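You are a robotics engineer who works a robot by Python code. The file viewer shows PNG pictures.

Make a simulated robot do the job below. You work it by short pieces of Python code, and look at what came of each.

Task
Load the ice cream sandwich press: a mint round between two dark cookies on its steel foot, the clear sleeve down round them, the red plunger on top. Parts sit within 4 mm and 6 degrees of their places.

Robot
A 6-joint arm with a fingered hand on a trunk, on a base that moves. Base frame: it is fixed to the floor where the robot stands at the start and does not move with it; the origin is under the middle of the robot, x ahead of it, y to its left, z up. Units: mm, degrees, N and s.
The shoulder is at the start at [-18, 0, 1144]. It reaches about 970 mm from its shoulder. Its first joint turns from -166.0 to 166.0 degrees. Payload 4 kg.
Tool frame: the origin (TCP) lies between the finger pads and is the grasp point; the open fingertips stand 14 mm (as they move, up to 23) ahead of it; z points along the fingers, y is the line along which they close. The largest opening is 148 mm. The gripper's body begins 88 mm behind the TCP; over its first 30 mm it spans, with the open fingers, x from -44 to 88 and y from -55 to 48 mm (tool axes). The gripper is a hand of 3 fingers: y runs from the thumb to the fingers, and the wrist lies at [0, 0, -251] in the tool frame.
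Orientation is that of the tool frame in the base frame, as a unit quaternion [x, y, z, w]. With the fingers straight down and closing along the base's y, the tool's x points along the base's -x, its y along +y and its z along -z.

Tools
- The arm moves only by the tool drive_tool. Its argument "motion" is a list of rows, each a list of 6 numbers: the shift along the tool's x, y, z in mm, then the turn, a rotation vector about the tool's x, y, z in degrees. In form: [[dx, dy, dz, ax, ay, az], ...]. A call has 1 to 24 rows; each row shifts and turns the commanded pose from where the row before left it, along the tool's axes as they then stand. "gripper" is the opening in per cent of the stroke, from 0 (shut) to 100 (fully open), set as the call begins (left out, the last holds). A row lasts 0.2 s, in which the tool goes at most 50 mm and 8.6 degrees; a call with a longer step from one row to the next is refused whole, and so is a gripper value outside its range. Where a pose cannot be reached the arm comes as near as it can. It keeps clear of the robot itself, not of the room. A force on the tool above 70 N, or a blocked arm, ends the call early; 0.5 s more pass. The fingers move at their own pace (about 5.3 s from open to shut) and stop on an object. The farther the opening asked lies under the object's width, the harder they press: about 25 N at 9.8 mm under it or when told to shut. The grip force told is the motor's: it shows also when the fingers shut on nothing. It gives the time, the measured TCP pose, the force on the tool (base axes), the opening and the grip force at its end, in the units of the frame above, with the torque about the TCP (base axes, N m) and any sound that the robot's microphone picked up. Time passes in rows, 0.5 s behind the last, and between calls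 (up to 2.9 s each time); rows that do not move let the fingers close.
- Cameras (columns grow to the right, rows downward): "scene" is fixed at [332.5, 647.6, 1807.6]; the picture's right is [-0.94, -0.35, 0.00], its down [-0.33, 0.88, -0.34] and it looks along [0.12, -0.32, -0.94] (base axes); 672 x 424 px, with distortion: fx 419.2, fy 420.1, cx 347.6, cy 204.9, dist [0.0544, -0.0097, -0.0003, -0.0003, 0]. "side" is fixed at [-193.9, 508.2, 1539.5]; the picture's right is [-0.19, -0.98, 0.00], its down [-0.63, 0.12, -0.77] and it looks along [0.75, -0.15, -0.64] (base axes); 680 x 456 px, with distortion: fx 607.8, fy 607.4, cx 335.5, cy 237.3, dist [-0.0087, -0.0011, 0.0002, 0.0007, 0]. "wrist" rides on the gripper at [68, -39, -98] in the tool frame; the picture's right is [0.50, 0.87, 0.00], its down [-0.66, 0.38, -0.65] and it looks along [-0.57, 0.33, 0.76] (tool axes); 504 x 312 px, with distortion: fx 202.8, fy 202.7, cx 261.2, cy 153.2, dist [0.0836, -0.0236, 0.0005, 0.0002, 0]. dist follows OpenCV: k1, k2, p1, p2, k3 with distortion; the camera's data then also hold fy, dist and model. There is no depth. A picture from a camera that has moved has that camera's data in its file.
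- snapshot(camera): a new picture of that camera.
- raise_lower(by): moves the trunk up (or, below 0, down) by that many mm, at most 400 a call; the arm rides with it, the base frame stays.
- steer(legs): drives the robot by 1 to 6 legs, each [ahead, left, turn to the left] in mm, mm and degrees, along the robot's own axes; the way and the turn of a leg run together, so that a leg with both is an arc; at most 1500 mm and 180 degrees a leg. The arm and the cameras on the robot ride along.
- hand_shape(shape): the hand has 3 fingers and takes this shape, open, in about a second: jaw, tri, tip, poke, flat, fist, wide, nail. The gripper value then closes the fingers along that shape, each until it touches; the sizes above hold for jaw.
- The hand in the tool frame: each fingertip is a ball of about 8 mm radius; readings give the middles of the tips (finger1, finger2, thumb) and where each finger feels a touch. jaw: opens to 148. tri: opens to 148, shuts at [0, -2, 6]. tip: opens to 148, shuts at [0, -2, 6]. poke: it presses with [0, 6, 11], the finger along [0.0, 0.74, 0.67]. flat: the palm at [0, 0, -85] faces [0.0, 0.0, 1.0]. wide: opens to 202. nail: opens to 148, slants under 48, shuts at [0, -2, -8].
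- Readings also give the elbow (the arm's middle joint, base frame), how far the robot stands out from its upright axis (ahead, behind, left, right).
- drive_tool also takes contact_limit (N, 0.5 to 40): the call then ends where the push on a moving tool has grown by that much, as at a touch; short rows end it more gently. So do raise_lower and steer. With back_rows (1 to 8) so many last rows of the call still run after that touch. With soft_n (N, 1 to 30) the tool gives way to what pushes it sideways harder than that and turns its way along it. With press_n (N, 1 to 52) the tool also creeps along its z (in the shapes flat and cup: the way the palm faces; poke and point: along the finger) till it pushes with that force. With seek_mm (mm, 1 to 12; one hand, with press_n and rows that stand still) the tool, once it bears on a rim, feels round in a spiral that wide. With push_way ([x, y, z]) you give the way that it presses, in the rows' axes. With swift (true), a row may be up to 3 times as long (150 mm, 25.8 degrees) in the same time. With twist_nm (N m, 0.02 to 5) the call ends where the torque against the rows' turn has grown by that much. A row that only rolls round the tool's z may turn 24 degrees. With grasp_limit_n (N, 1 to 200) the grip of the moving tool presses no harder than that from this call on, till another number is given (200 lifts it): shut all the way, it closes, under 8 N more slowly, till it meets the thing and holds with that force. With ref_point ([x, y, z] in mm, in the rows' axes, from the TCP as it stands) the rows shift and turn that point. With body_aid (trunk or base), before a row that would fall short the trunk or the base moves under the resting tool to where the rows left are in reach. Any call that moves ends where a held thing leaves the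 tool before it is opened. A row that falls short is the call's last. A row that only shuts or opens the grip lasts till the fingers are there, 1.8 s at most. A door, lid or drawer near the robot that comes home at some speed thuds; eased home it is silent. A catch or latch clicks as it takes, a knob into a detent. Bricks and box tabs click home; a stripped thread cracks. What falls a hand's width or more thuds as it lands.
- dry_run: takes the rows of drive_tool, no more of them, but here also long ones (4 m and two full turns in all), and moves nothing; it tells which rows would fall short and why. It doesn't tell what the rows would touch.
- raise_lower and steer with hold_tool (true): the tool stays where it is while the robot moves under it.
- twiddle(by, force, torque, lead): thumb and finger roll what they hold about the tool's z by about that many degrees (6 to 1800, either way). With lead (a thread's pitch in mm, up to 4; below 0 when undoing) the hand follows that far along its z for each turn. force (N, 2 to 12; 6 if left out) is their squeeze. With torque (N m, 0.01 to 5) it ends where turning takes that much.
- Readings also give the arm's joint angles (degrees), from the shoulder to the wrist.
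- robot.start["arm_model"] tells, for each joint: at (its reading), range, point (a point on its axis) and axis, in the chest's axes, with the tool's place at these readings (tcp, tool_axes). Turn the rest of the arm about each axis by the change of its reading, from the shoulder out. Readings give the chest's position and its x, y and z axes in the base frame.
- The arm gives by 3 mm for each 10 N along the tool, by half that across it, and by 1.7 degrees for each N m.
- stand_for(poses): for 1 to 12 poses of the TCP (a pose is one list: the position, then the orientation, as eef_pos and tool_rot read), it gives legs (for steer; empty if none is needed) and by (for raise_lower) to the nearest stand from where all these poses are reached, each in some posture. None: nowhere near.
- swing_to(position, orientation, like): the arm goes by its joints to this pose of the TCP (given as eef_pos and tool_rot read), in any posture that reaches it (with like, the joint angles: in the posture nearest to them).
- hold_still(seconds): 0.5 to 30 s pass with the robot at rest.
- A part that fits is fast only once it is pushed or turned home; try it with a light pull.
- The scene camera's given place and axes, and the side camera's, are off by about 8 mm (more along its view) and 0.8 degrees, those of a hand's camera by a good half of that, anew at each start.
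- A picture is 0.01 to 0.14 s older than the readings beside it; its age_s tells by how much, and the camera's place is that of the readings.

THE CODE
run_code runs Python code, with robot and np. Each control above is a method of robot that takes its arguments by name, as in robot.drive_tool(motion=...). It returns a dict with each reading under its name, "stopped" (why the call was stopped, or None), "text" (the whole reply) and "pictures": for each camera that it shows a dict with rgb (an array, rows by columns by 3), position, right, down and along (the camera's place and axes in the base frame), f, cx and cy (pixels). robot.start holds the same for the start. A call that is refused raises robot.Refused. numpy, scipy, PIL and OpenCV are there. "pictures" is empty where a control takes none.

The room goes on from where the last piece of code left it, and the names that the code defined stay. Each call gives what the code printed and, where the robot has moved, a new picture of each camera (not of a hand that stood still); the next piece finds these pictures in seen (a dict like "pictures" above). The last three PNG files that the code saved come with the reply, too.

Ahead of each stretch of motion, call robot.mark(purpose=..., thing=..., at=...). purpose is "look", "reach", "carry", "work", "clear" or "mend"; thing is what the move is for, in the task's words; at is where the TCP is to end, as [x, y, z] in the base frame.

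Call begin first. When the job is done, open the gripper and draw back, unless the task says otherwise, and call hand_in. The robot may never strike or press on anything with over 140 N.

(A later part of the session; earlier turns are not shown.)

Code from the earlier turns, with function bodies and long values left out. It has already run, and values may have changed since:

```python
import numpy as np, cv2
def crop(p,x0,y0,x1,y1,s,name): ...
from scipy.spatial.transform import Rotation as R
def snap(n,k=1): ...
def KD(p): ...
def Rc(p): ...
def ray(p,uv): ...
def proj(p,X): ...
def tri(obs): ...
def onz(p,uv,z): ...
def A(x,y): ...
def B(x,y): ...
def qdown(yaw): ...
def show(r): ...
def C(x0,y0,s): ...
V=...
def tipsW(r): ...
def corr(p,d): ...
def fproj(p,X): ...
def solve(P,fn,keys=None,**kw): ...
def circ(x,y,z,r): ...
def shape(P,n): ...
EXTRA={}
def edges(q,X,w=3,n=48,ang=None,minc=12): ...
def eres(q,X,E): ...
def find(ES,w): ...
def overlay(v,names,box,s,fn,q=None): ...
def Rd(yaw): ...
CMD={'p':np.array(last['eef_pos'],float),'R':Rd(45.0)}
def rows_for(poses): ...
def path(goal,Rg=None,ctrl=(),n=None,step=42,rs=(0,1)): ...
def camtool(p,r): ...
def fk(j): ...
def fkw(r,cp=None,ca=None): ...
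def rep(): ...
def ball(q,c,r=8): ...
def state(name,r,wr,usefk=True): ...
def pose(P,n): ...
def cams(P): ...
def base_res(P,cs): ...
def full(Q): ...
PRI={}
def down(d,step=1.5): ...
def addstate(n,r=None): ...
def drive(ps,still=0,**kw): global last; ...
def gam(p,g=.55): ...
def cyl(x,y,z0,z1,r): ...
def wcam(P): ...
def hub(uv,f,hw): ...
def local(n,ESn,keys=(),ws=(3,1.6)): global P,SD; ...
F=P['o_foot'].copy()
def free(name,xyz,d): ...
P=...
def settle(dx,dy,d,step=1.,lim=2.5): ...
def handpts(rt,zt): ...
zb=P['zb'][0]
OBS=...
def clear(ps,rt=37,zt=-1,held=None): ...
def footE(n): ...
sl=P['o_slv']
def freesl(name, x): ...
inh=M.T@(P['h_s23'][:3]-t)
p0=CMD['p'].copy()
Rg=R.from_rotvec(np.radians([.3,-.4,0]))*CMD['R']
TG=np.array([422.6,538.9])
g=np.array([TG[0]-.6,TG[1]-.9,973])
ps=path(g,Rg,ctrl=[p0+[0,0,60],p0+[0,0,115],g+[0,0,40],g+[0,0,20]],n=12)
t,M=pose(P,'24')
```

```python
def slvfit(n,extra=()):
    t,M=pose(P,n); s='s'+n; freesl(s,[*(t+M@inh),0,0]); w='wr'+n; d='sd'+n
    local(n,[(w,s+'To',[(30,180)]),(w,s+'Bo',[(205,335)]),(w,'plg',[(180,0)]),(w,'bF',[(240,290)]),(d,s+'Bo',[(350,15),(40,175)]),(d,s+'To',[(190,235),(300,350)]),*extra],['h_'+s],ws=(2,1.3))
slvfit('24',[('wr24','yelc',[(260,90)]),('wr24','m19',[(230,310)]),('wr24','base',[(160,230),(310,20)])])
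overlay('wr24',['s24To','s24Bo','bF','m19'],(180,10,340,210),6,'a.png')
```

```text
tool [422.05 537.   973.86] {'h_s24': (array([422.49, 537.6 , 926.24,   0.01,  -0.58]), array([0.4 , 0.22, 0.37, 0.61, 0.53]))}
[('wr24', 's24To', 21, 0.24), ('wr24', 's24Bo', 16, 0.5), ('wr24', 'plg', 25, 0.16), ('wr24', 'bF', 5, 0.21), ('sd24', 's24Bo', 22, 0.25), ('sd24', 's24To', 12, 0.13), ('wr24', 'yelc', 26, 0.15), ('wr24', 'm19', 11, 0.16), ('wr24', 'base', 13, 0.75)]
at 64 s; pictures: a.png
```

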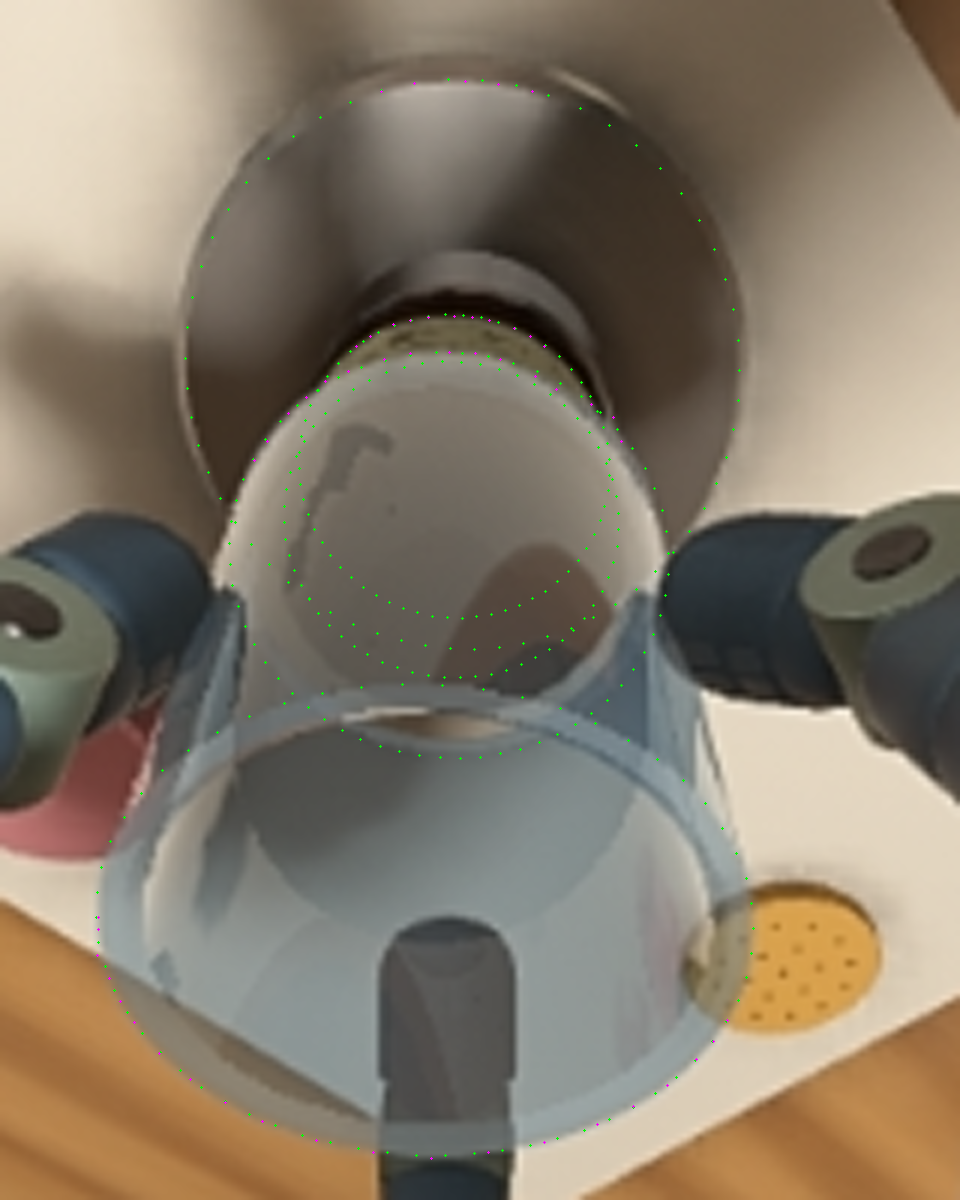

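```python
p0=CMD['p'].copy()
r=drive([(p0+[.2,1.0,-1.2],CMD['R']),(p0+[.2,1.0,-2.8],CMD['R'])])
addstate('25')
slvfit('25',[('wr25','yelc',[(260,90)]),('wr25','m19',[(230,310)]),('wr25','base',[(160,230),(310,20)])])
```

```text
t: 64.7
eef_pos: [422.8, 538.9, 971.5]
tool_rot: [-0.343, 0.939, 0.001, 0.003]
wrist_force: [1.2, 0.1, -0.9]
torque: [0.01, 0.03, -0.02]
grip_width: 55.6
finger_force: 6.4
shape: jaw
fingertips: [[30.1, 17.0, 5.9], [-30.8, 17.2, 6.3], [0.1, -34.9, 5.6]]
touch: [[25.9, 14.6, 5.9], [-26.2, 14.4, 6.1], [-0.6, -30.3, 6.3]]
joint angles: [9.3, 23.9, 0.0, 106.9, 1.6, 42.6, -95.5]
chest position: [9.3, 232.2, 1148.8]
cmd [422.2 539.  970.2] meas-cmd [ 0.6 -0.1  1.3] rot err [-0.08  0.12  0.13]
state 25 [[422.8, 538.9, 971.5], [422.8, 538.5, 969.6], [423.0, 538.7, 971.1]] [422.87 538.7  970.72] [40.16 -0.24  0.26]
tool [422.54 538.67 971.  ] {'h_s25': (array([422.93, 538.98, 923.2 ,   0.25,  -0.42]), array([0.42, 0.24, 0.36, 0.65, 0.54]))}
[('wr25', 's25To', 19, 0.15), ('wr25', 's25Bo', 12, 0.28), ('wr25', 'plg', 25, 0.18), ('wr25', 'bF', 6, 0.23), ('sd25', 's25Bo', 21, 0.37), ('sd25', 's25To', 13, 0.12), ('wr25', 'yelc', 26, 0.18), ('wr25', 'm19', 11, 0.17), ('wr25', 'base', 14, 0.82)]
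at 65 s; pictures: scene, wrist, side
```

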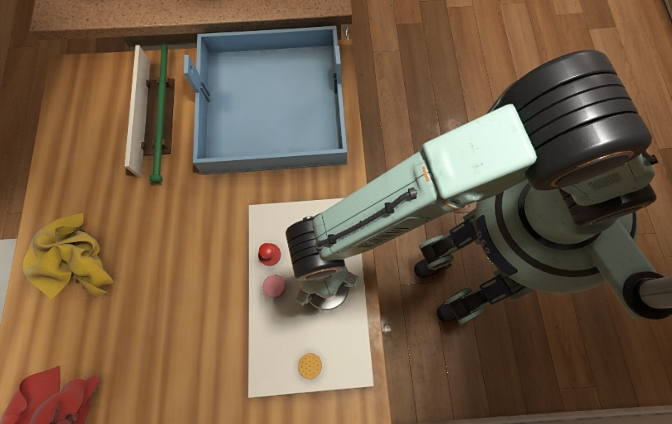

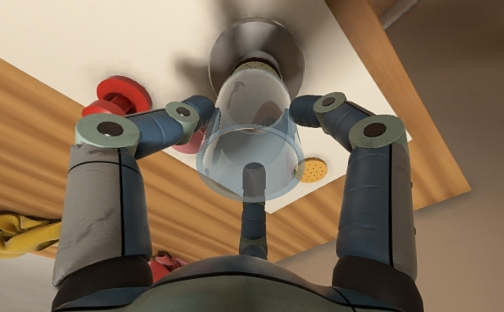

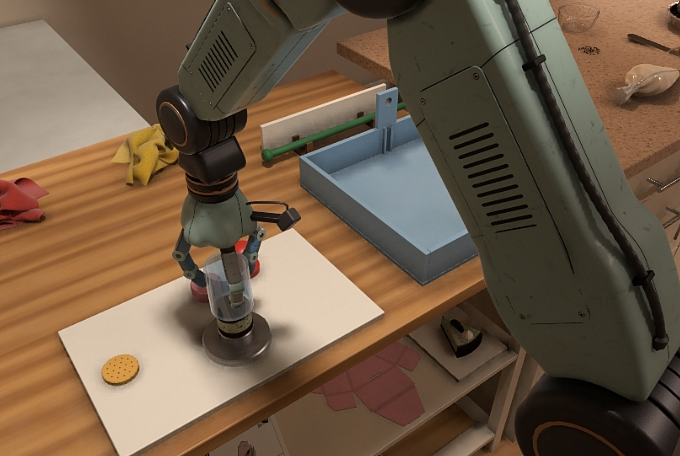

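```python
r=settle(0,0,26,step=2,lim=2.5)
addstate('26')
slvfit('26',[('wr26','yelc',[(270,90)]),('wr26','base',[(180,230),(310,0)])])
overlay('wr26',['s26To','s26Bo','bF','plg'],(60,0,380,220),4,'a.png')
overlay('sd26',['s26To','s26Bo'],(170,250,290,375),8,'b.png')
```

```text
t: 67.6
eef_pos: [421.8, 539.8, 944.1]
tool_rot: [-0.343, 0.939, 0.002, 0.003]
wrist_force: [-0.1, 0.8, -0.3]
torque: [0.0, 0.01, -0.01]
grip_width: 55.6
finger_force: 7.1
shape: jaw
fingertips: [[30.1, 17.0, 5.9], [-30.8, 17.2, 6.3], [0.1, -34.9, 5.6]]
touch: [[26.1, 14.3, 6.2], [-25.9, 13.8, 5.5], [-0.5, -30.0, 6.7]]
joint angles: [9.3, 26.6, 0.0, 107.5, 1.8, 39.2, -95.6]
chest position: [9.4, 232.2, 1148.8]
cmd [422.2 539.  944.2] meas-cmd [-0.4  0.8 -0.1] rot err [0.03 0.15 0.13]
state 26 [[421.8, 539.8, 944.1], [424.2, 539.0, 945.2], [424.0, 539.1, 945.6]] [423.33 539.31 944.98] [40.14 -0.24  0.33]
tool [422.83 539.18 945.08] {'h_s26': (array([423.63, 539.35, 897.31,  -0.44,  -0.24]), array([0.35, 0.22, 0.36, 0.53, 0.54]))}
[('wr26', 's26To', 21, 0.18), ('wr26', 's26Bo', 17, 0.14), ('wr26', 'plg', 23, 0.26), ('wr26', 'bF', 5, 0.41), ('sd26', 's26Bo', 22, 0.23), ('sd26', 's26To', 13, 0.21), ('wr26', 'yelc', 25, 0.22), ('wr26', 'base', 9, 0.92)]
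at 68 s; pictures: scene, wrist, side, a.png, b.png
```

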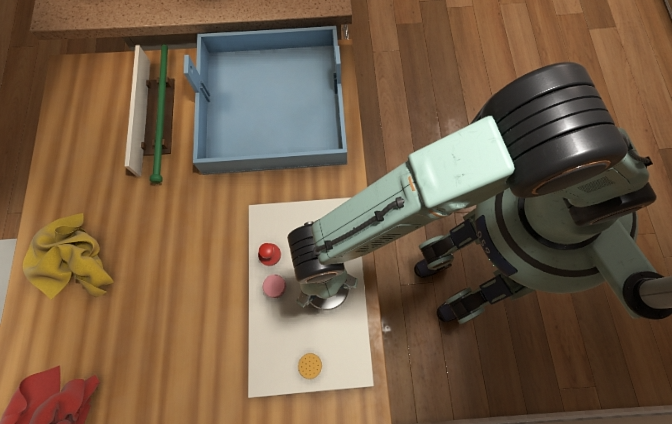

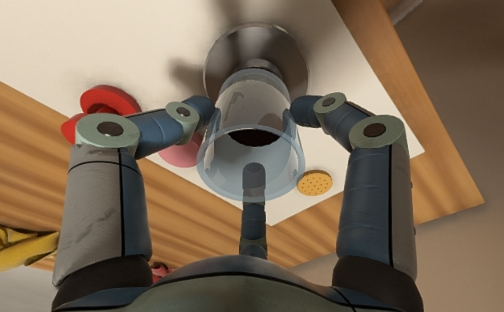

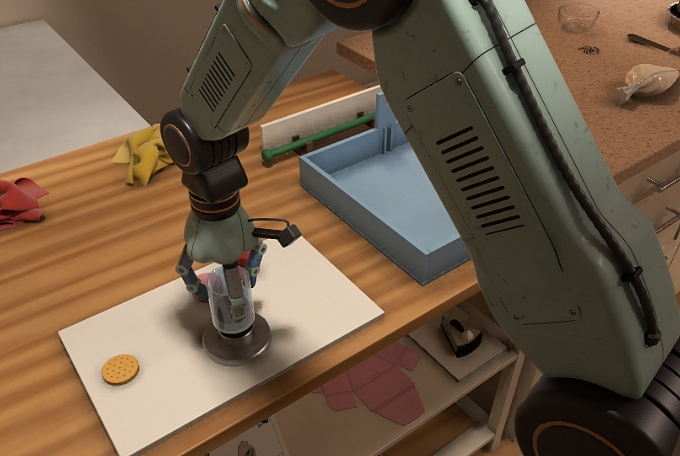

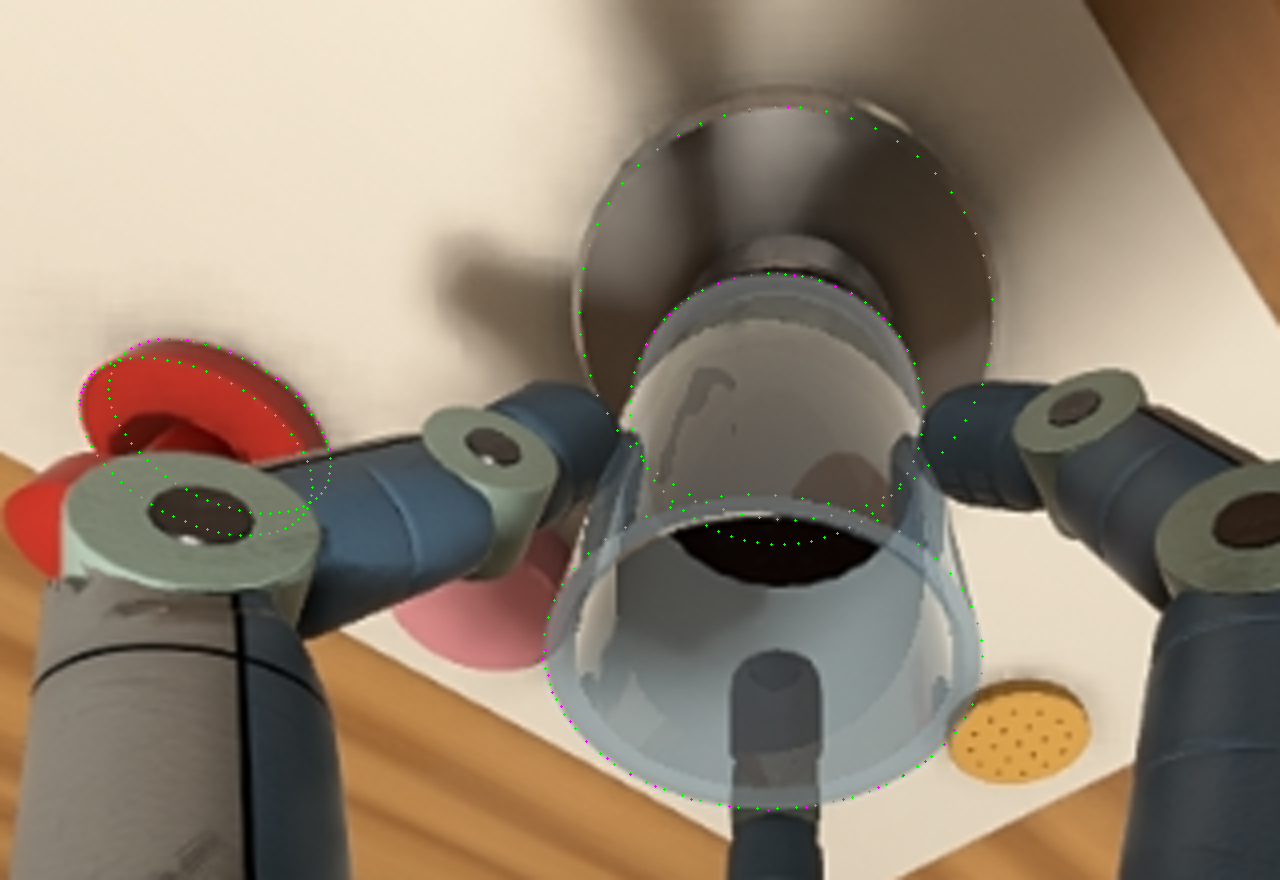

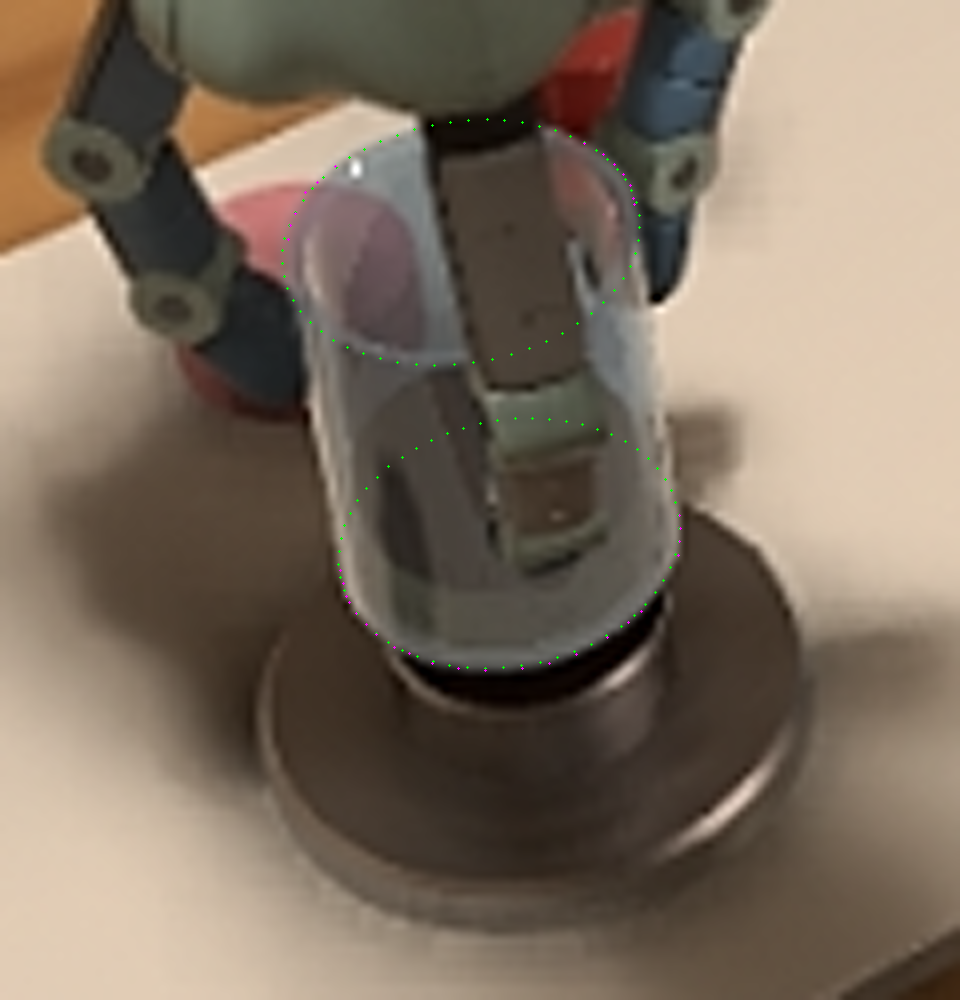

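```python
r=settle(-.9,-.7,38,step=2,lim=3)
addstate('27')
t,M=pose(P,'27'); freesl('s27',[*(t+M@inh),0,0])
local('27',[('wr27','s27To',[(30,180)]),('wr27','s27Bo',[(205,335)]),('wr27','bF',[(200,330)]),('wr27','yelc',[(280,90)]),('sd27','s27Bo',[(350,15),(40,175)]),('sd27','s27To',[(190,235),(300,350)])],['h_s27'],ws=(2,1.3))
overlay('wr27',['s27To','s27Bo','bF','plg'],(60,0,380,220),4,'a.png')
overlay('sd27',['s27To','s27Bo'],(170,260,290,375),8,'b.png')
```

```text
t: 71.7
eef_pos: [421.1, 539.5, 912.6]
tool_rot: [-0.343, 0.939, 0.002, 0.003]
wrist_force: [0.1, -0.6, 1.0]
torque: [0.03, 0.03, 0.01]
grip_width: 55.3
finger_force: 7.0
shape: jaw
fingertips: [[30.1, 17.0, 5.9], [-30.8, 17.2, 6.3], [0.1, -34.9, 5.6]]
touch: [[26.3, 14.1, 6.1], [-25.8, 13.4, 6.1], [-0.8, -29.2, 6.9]]
joint angles: [9.1, 30.2, 0.0, 108.2, 1.9, 35.0, -95.6]
chest position: [9.3, 232.2, 1148.8]
stopped in row 18: the force on the tool changed by as much as was asked; the commanded pose now lies on the row's line, as far along as the tool got
cmd [421.3 538.3 906.2] meas-cmd [-0.2  1.2  6.4] rot err [0.03 0.15 0.13]
state 27 [[421.1, 539.5, 912.6], [422.0, 540.3, 912.0], [422.3, 539.1, 912.2]] [421.8  539.64 912.27] [40.15 -0.23  0.32]
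tool [421.69 539.35 912.26] {'h_s27': (array([422.1 , 539.12, 864.7 ,   0.22,   0.22]), array([0.33, 0.23, 0.36, 0.53, 0.55]))}
[('wr27', 's27To', 21, 0.16), ('wr27', 's27Bo', 17, 0.22), ('wr27', 'bF', 11, 0.29), ('wr27', 'yelc', 23, 0.15), ('sd27', 's27Bo', 22, 0.35), ('sd27', 's27To', 13, 0.39)]
at 72 s; pictures: scene, wrist, side, a.png, b.png
```

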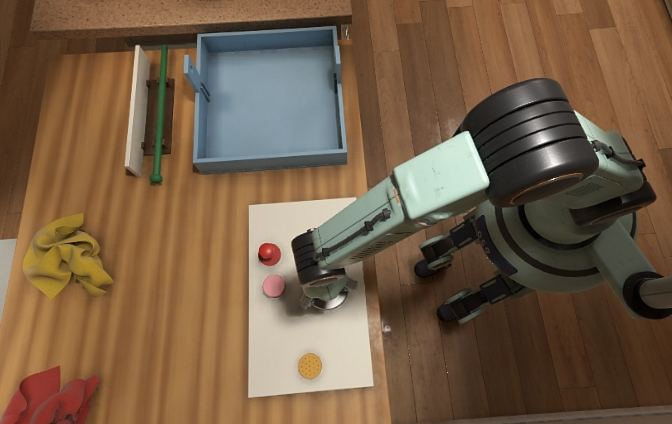

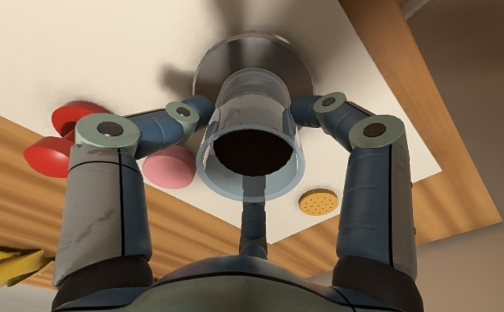

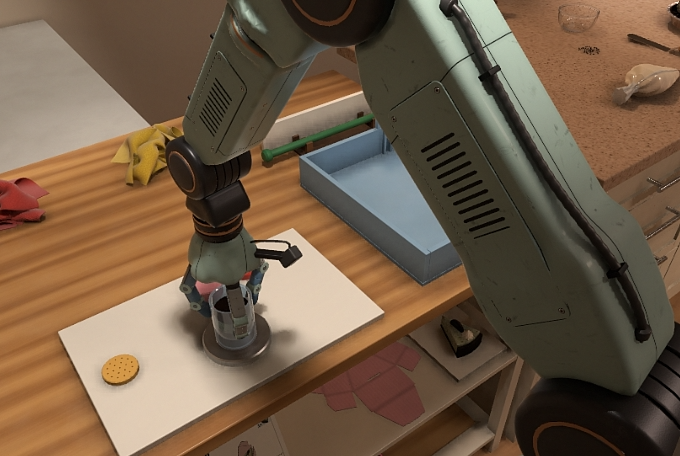

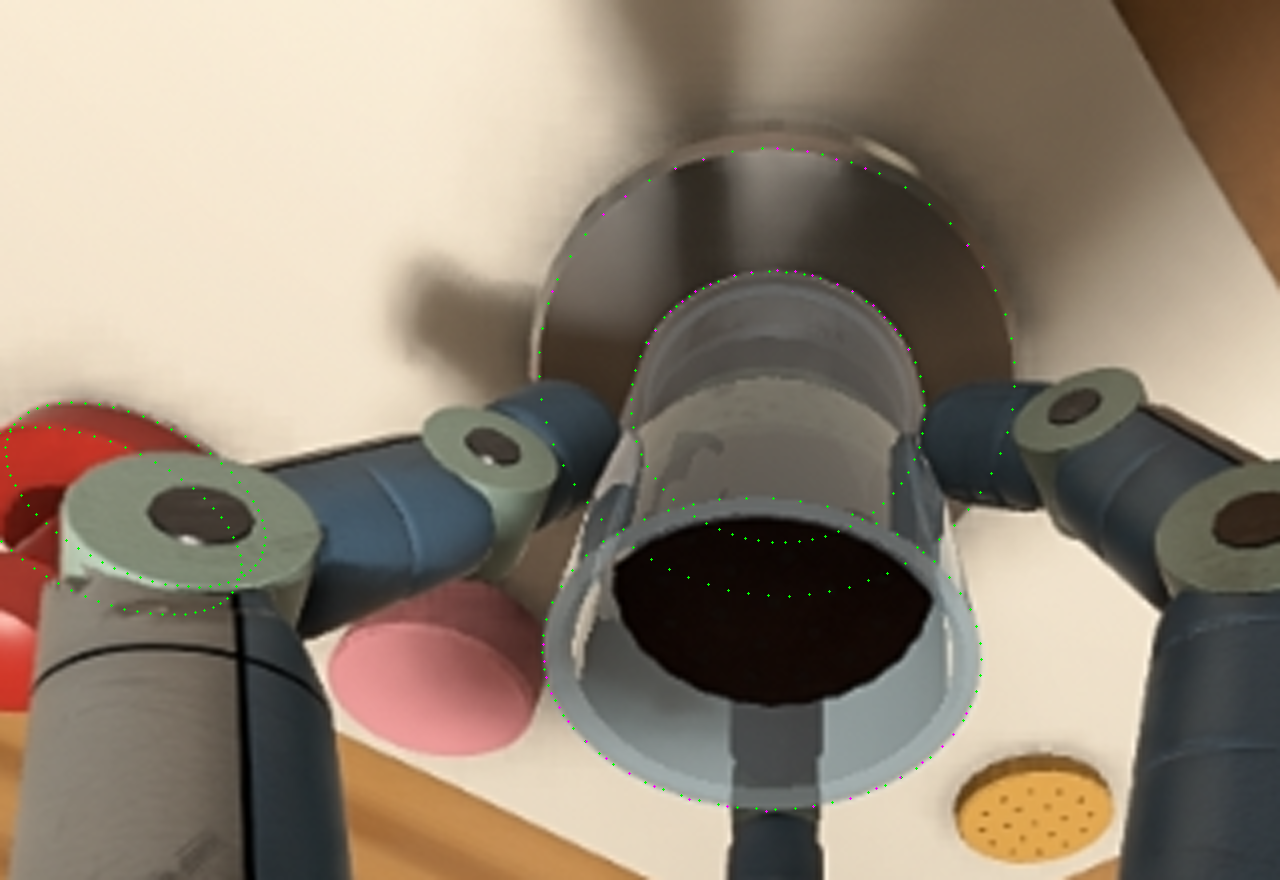

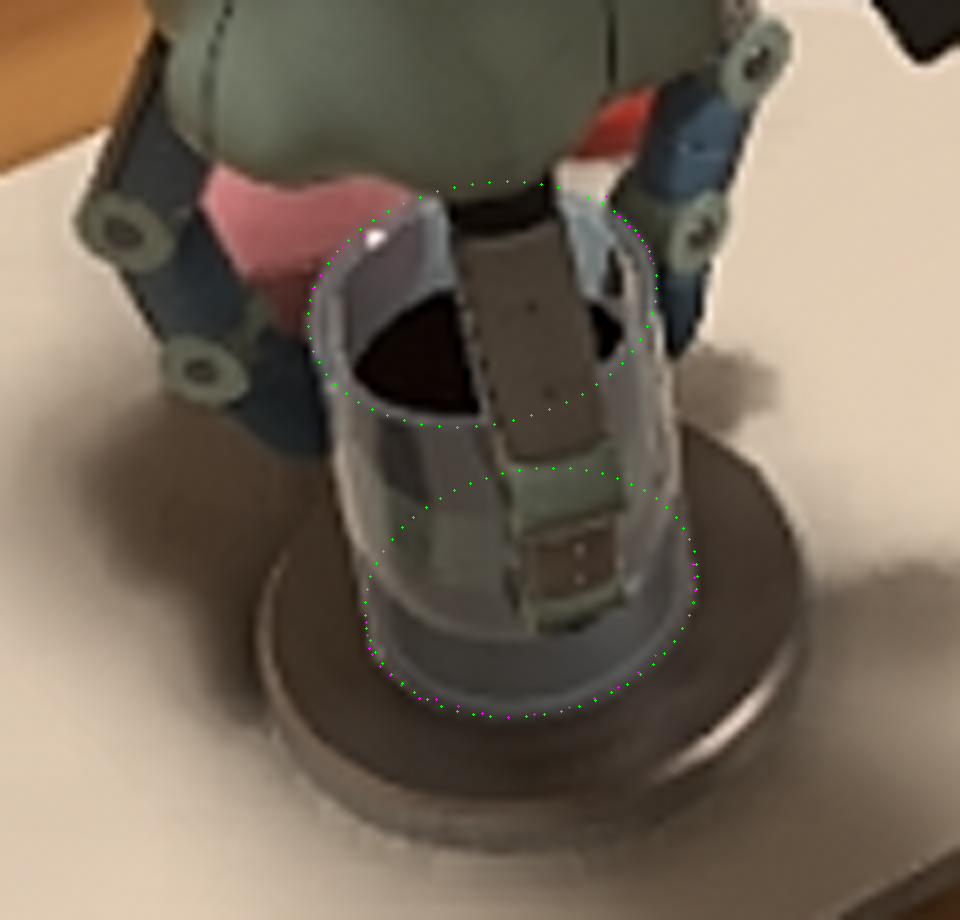

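```python
P['d_kn']=np.array([16.,38,51])
EXTRA['knob']=lambda Q:cyl(*Q['o_plg'],Q['zb'][0]+Q['d_kn'][1],Q['zb'][0]+Q['d_kn'][2],Q['d_kn'][0])
EXTRA['knT']=lambda Q:circ(*Q['o_plg'],Q['zb'][0]+Q['d_kn'][2],Q['d_kn'][0])
EXTRA['knB']=lambda Q:circ(*Q['o_plg'],Q['zb'][0]+Q['d_kn'][1],Q['d_kn'][0])
Ek=[('wr11','knob',[(50,210)]),('wr11','knT',[(190,340)]),('wr11','knB',[(200,340)]),('wr21','knob',[(340,220)]),('wr21','knT',[(190,340)]),('wr22','knB',[(190,350)]),('wr22','knT',[(190,350)]),('wr21','plg',[(140,50)]),('wr22','plg',[(140,50)]),('wr11','plg',[(230,40)]),('sd0','knob',[(160,20)])]
local('21',Ek,['d_kn','o_plg','d_pl'],ws=(4,2,1.3))
cs=cams(P)
overlay('wr11',['knob','plg'],(280,125,370,225),9,'a.png'); overlay('wr22',['knob','plg'],(135,170,215,255),9,'b.png')
```

```text
tool [446.13 440.54 951.26] {'d_kn': (array([15.9 , 38.19, 50.56]), array([0.1 , 0.25, 0.17])), 'o_plg': (array([571.63, 516.25]), array([0.12, 0.18])), 'd_pl': (array([25.08, 10.6 ]), array([0.16, 0.46]))}
[('wr11', 'knob', 19, 0.43), ('wr11', 'knT', 18, 0.44), ('wr11', 'knB', 17, 0.46), ('wr21', 'knob', 32, 0.23), ('wr21', 'knT', 17, 0.27), ('wr22', 'knB', 20, 0.31), ('wr22', 'knT', 18, 0.5), ('wr21', 'plg', 36, 0.12), ('wr22', 'plg', 36, 0.26), ('wr11', 'plg', 23, 0.2), ('sd0', 'knob', 29, 0.33)]
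at 72 s; pictures: a.png, b.png
```

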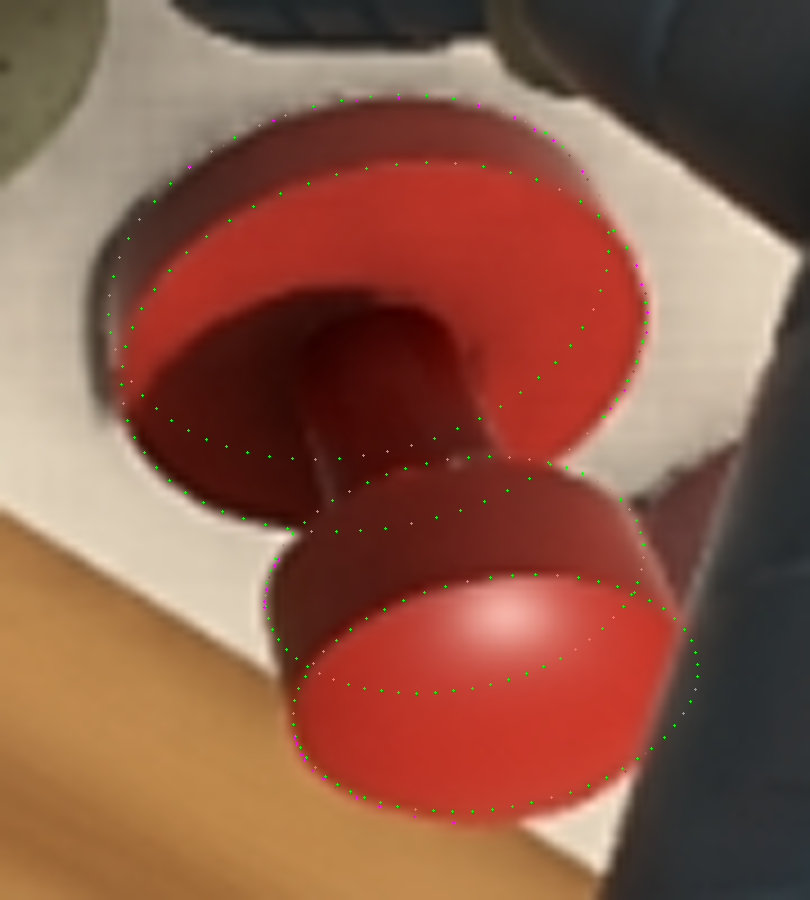

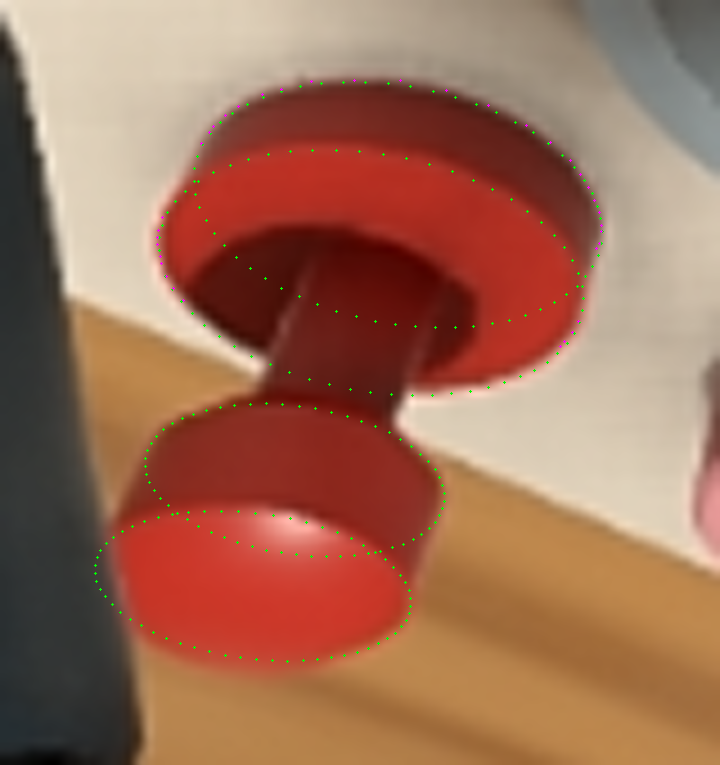

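```python
CMD['p'][2]=912.
OBS['stack']=(*F,30,940); pl=P['o_plg']; OBS['knob']=(*pl,16,zb+55)
p0=CMD['p'].copy(); g=np.array([pl[0]-.4,pl[1]-.3,928])
ps=path(g,Rd(40),ctrl=[p0+[0,0,35],p0+[0,0,70],p0+[0,0,105],g+[0,0,85],g+[0,0,35]],n=13)
res=clear(ps,45.5,6); print(np.array([p for p,_ in ps]))
assert res['stack']>2.5
robot.mark(purpose="clear",thing="clear sleeve",at=[float(x) for x in p0])
r=drive([],still=2,gripper=51)
assert r['grip_width']>68
robot.mark(purpose="reach",thing="red plunger",at=[pl[0],pl[1],902])
r=drive(ps)
addstate('28'); V['sc28']=('scene',snap('scene',5))
local('28',[('wr28','plg',[(160,20)]),('wr28','knT',[(190,350)])],ws=(3,1.5)); print(pl)
overlay('wr28',['knob','plg'],(130,40,380,240),4,'a.png')
overlay('sd28',['s27To','s27Bo'],(170,260,290,375),8,'b.png')
```

```text
{'knob': np.float64(23.1), 'base': np.float64(35.6), 'stack': np.float64(5.3)}
[[421.3  538.3  920.2 ]
 [421.5  538.27 933.26]
 [423.29 538.   950.65]
 [431.12 536.84 970.21]
 [449.06 534.16 985.72]
 [473.41 530.53 993.29]
 [499.54 526.63 994.02]
 [524.62 522.9  989.06]
 [546.21 519.68 979.02]
 [561.62 517.38 964.73]
 [569.15 516.26 949.08]
 [571.08 515.97 936.19]
 [571.23 515.95 928.  ]]
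t: 72.9
eef_pos: [421.1, 539.6, 912.4]
tool_rot: [-0.343, 0.939, 0.002, 0.003]
wrist_force: [-0.1, -0.2, -0.4]
mean force: [-0.08, -0.01, 0.47]
torque: [-0.01, 0.0, 0.02]
grip_width: 75.3
finger_force: 0.1
shape: jaw
fingertips: [[39.5, 22.2, 5.3], [-39.0, 23.6, 5.8], [-0.1, -45.8, 5.9]]
joint angles: [9.1, 30.2, 0.0, 108.2, 1.9, 34.9, -95.6]
chest position: [9.4, 232.2, 1148.8]
cmd [421.3 538.3 912. ] meas-cmd [-0.2  1.3  0.4] rot err [0.03 0.15 0.13]
t: 75.9
eef_pos: [569.5, 518.4, 929.8]
tool_rot: [-0.343, 0.939, 0.002, 0.0]
wrist_force: [-0.4, 0.4, -0.1]
torque: [0.04, -0.02, 0.02]
grip_width: 75.3
finger_force: 0.1
shape: jaw
fingertips: [[39.5, 22.2, 5.3], [-39.0, 23.6, 5.8], [-0.1, -45.8, 5.9]]
joint angles: [19.3, 42.6, 0.0, 79.5, 3.0, 51.9, -106.1]
chest position: [9.4, 232.3, 1148.8]
cmd [571.23 515.95 928.  ] meas-cmd [-1.73  2.45  1.8 ] rot err [0.22 0.08 0.13]
state 28 [[569.5, 518.4, 929.8], [568.9, 517.2, 928.5], [570.3, 518.0, 929.4]] [569.57 517.86 929.22] [40.16  0.1   0.26]
tool [570.45 518.1  929.5 ] {}
[('wr28', 'plg', 21, 0.69), ('wr28', 'knT', 15, 0.21)]
[571.63 516.25]
at 76 s; pictures: scene, wrist, side, a.png, b.png
```

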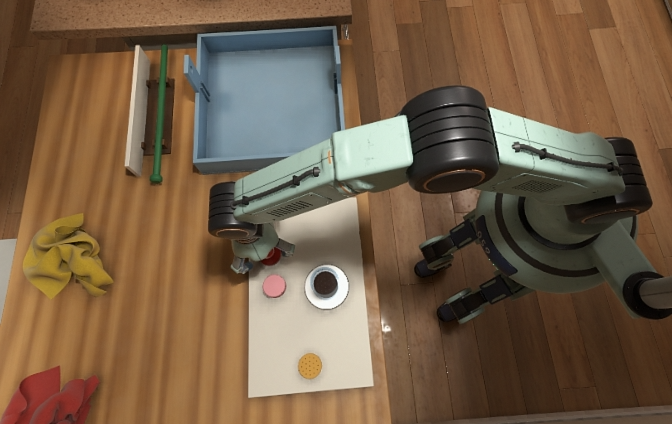

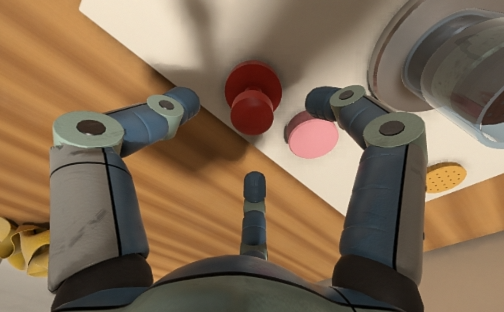

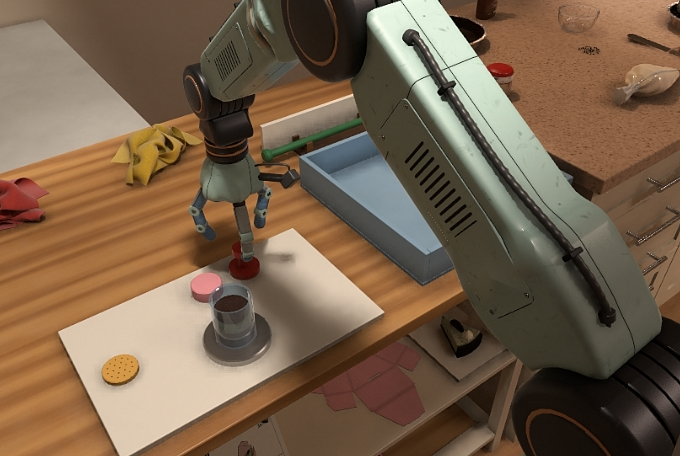

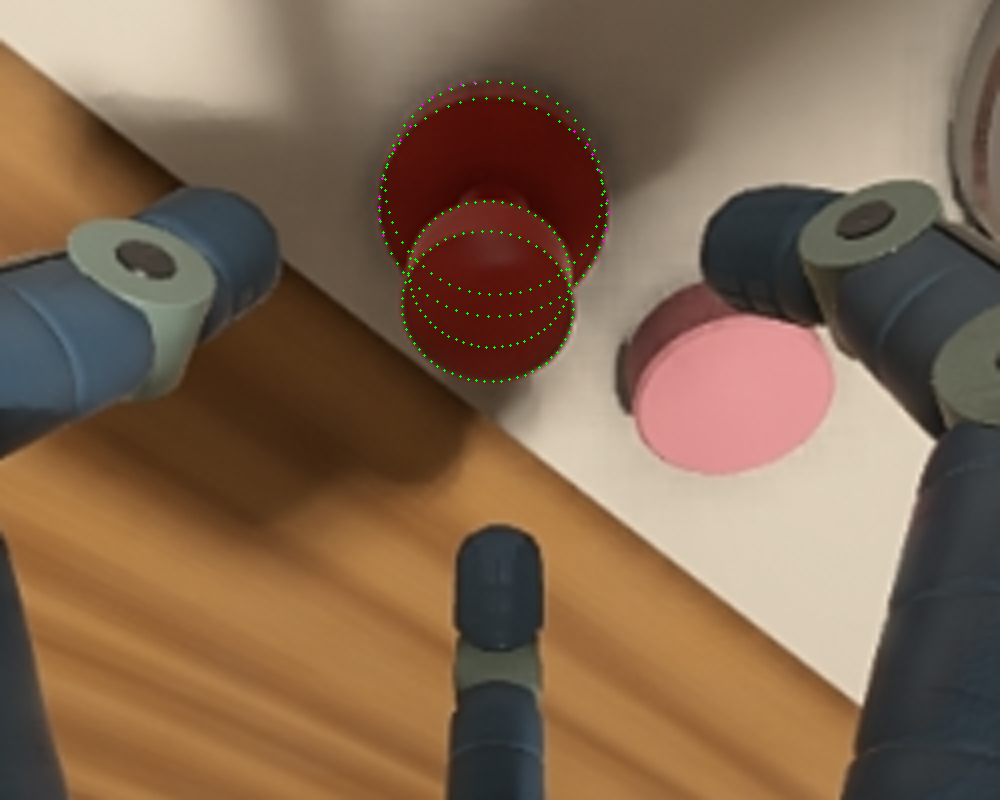

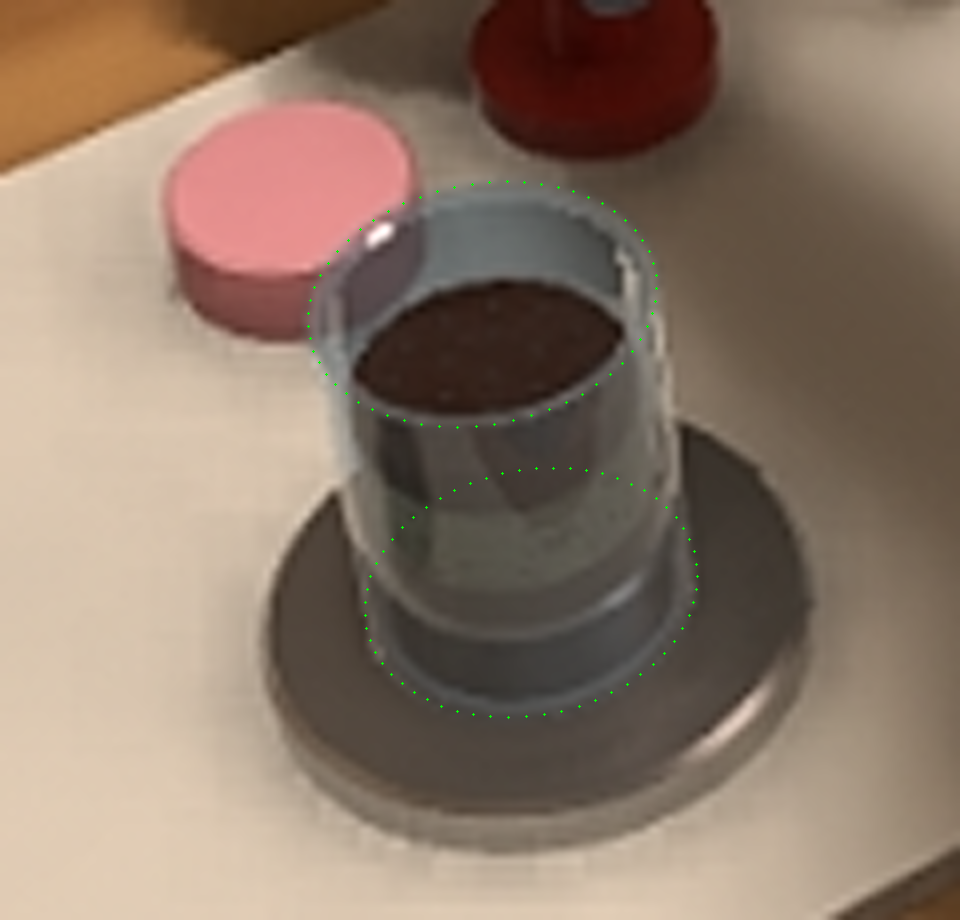

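```python
g=np.array([CMD['p'][0]+.7,CMD['p'][1]-.8,901.5])
r=drive(path(g,ctrl=[g+[0,0,18]],n=5),gripper=26)
addstate('29')
local('29',[('wr29','plg',[(215,325)]),('wr29','knT',[(200,340)]),('wr29','pink',[(30,200)])],ws=(3,1.5)); print(pl)
overlay('wr29',['knob','plg','pink'],(130,40,380,240),5,'a.png',q=gam(cams(P)['wr29'],.7))
```

```text
t: 77.3
eef_pos: [571.0, 518.0, 902.0]
tool_rot: [-0.343, 0.939, 0.002, 0.0]
wrist_force: [0.8, -1.3, 0.6]
torque: [0.0, 0.03, 0.0]
grip_width: 38.6
finger_force: 0.1
shape: jaw
fingertips: [[24.6, 13.7, 5.5], [-23.7, 13.6, 6.4], [0.3, -27.3, 6.4]]
joint angles: [19.4, 45.1, 0.0, 79.5, 3.1, 49.4, -106.3]
chest position: [9.3, 232.2, 1148.8]
cmd [571.93 515.15 901.5 ] meas-cmd [-0.93  2.85  0.5 ] rot err [0.22 0.08 0.13]
state 29 [[571.0, 518.0, 902.0], [570.2, 517.0, 902.1], [572.1, 516.6, 903.2]] [571.12 517.2  902.44] [40.14  0.11  0.23]
tool [571.64 517.07 902.23] {}
[('wr29', 'plg', 7, 0.25), ('wr29', 'knT', 4, 0.48), ('wr29', 'pink', 16, 0.12)]
[571.63 516.25]
at 77 s; pictures: scene, wrist, side, a.png
```

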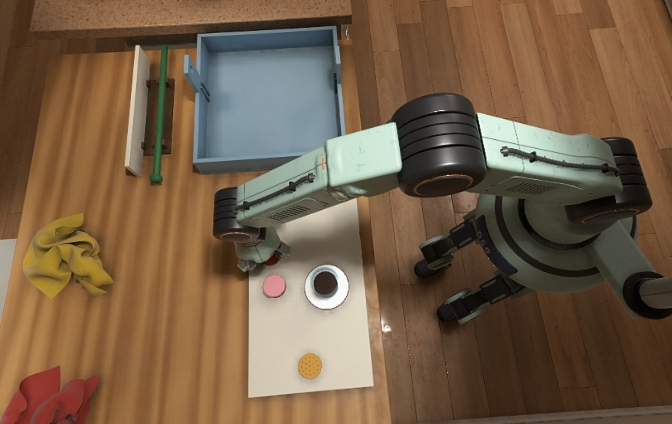

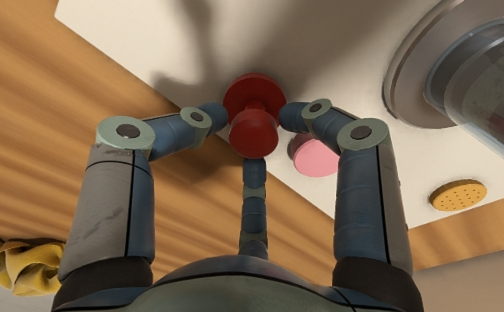

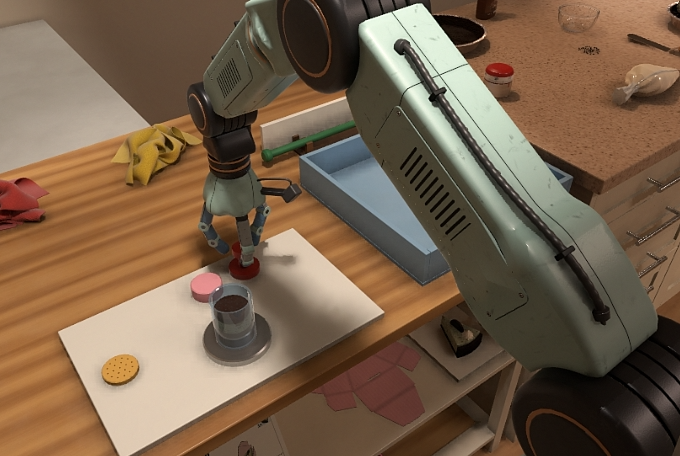

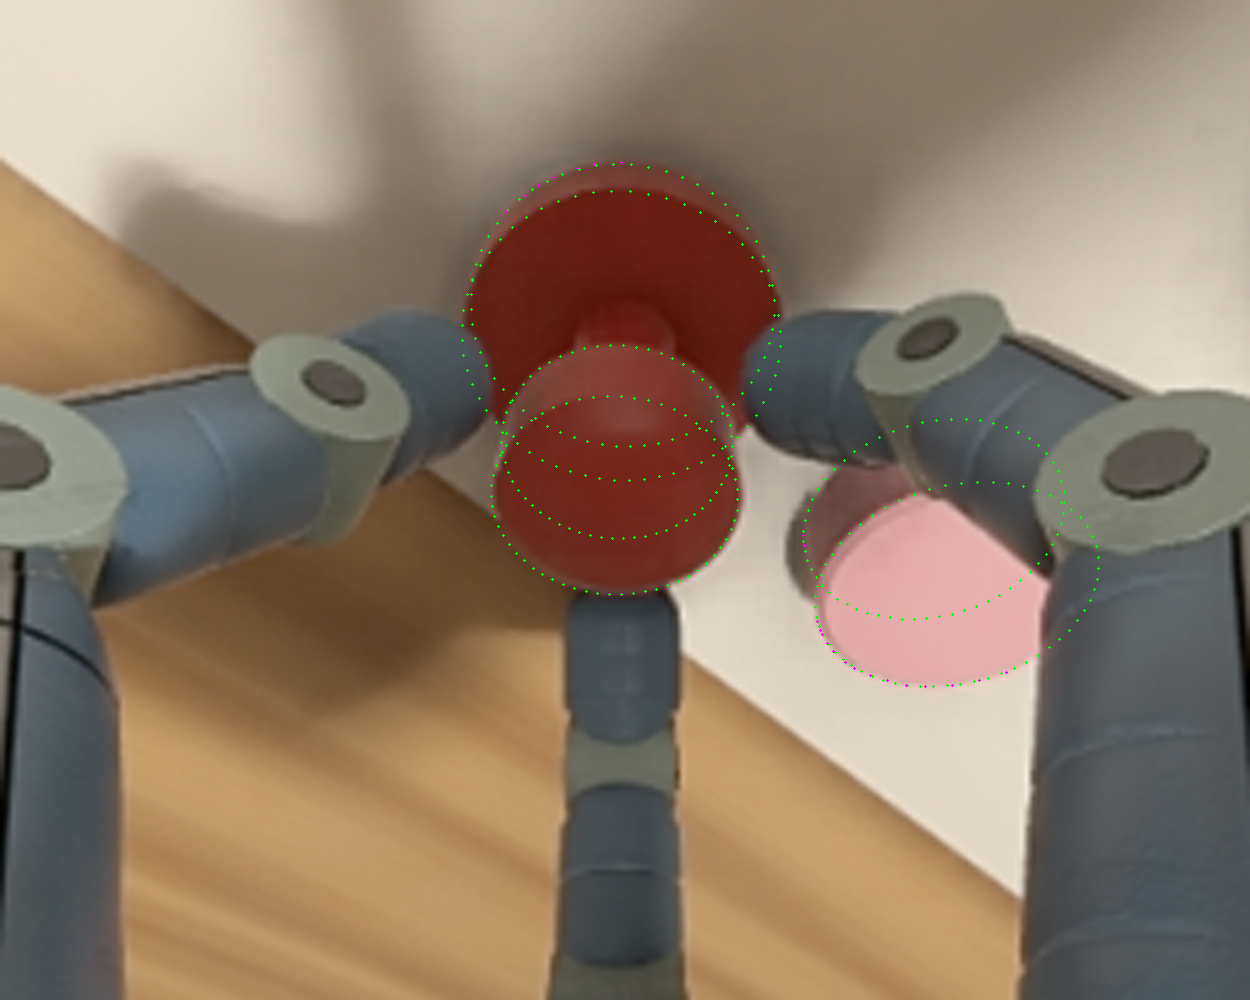

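```python
r=drive([],still=5,gripper=0,grasp_limit_n=7)
addstate('30')
def freepl(name,x):
    P['h_'+name]=np.array(x,float)
    def mk(fn):
        def f(Q):
            h=Q['h_'+name]; return h[:3]+R.from_rotvec([-h[4]/50,h[3]/50,0]).apply(fn(Q))
        return f
    EXTRA[name+'D']=mk(lambda Q:cyl(0,0,0,Q['d_pl'][1],Q['d_pl'][0]))
    EXTRA[name+'DT']=mk(lambda Q:circ(0,0,Q['d_pl'][1],Q['d_pl'][0]))
    EXTRA[name+'K']=mk(lambda Q:cyl(0,0,Q['d_kn'][1],Q['d_kn'][2],Q['d_kn'][0]))
edges.__defaults__=(3,48,None,6)
freepl('p30',[*pl,zb,0,0])
PRI['p30']=lambda Q:(Q['h_p30'][2]-zb-.3)/.4
local('30',[('wr30','p30D',[(215,325)]),('wr30','p30DT',[(200,340)]),('wr30','p30K',[(0,180),(225,315)]),('wr30','pink',[(30,200)])],['h_p30'],ws=(2.5,1.3))
t,M=pose(P,'30'); inp=M.T@(P['h_p30'][:3]-t); print(inp)
overlay('wr30',['p30D','p30K'],(170,50,340,190),7,'a.png',q=gam(cams(P)['wr30'],.7))
```

```text
t: 79.1
eef_pos: [571.1, 518.0, 902.1]
tool_rot: [-0.343, 0.939, 0.002, 0.0]
wrist_force: [0.4, 0.1, -0.1]
mean force: [-0.03, -0.11, 0.31]
torque: [0.0, 0.0, 0.01]
grip_width: 26.9
finger_force: 4.6
shape: jaw
fingertips: [[18.6, 10.6, 6.2], [-17.8, 9.8, 6.3], [-0.6, -22.1, 5.6]]
touch: [[14.5, 7.7, 6.2], [-13.2, 6.8, 6.4], [-0.1, -16.1, 6.1]]
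joint angles: [19.4, 45.1, 0.0, 79.5, 3.1, 49.4, -106.3]
chest position: [9.4, 232.2, 1148.8]
cmd [571.93 515.15 901.5 ] meas-cmd [-0.83  2.85  0.6 ] rot err [0.22 0.08 0.13]
state 30 [[571.1, 518.0, 902.1], [570.3, 517.0, 902.3], [572.1, 516.6, 903.2]] [571.16 517.2  902.51] [40.14  0.09  0.23]
tool [571.53 517.1  902.46] {'h_p30': (array([570.85, 516.77, 852.51,   0.29,  -0.21]), array([0.39, 0.49, 0.35, 0.36, 0.37]))}
[('wr30', 'p30D', 14, 0.11), ('wr30', 'p30DT', 19, 0.13), ('wr30', 'p30K', 34, 0.41), ('wr30', 'pink', 14, 0.13)]
[ 0.8  -0.02 49.94]
at 79 s; pictures: scene, wrist, side, a.png
```

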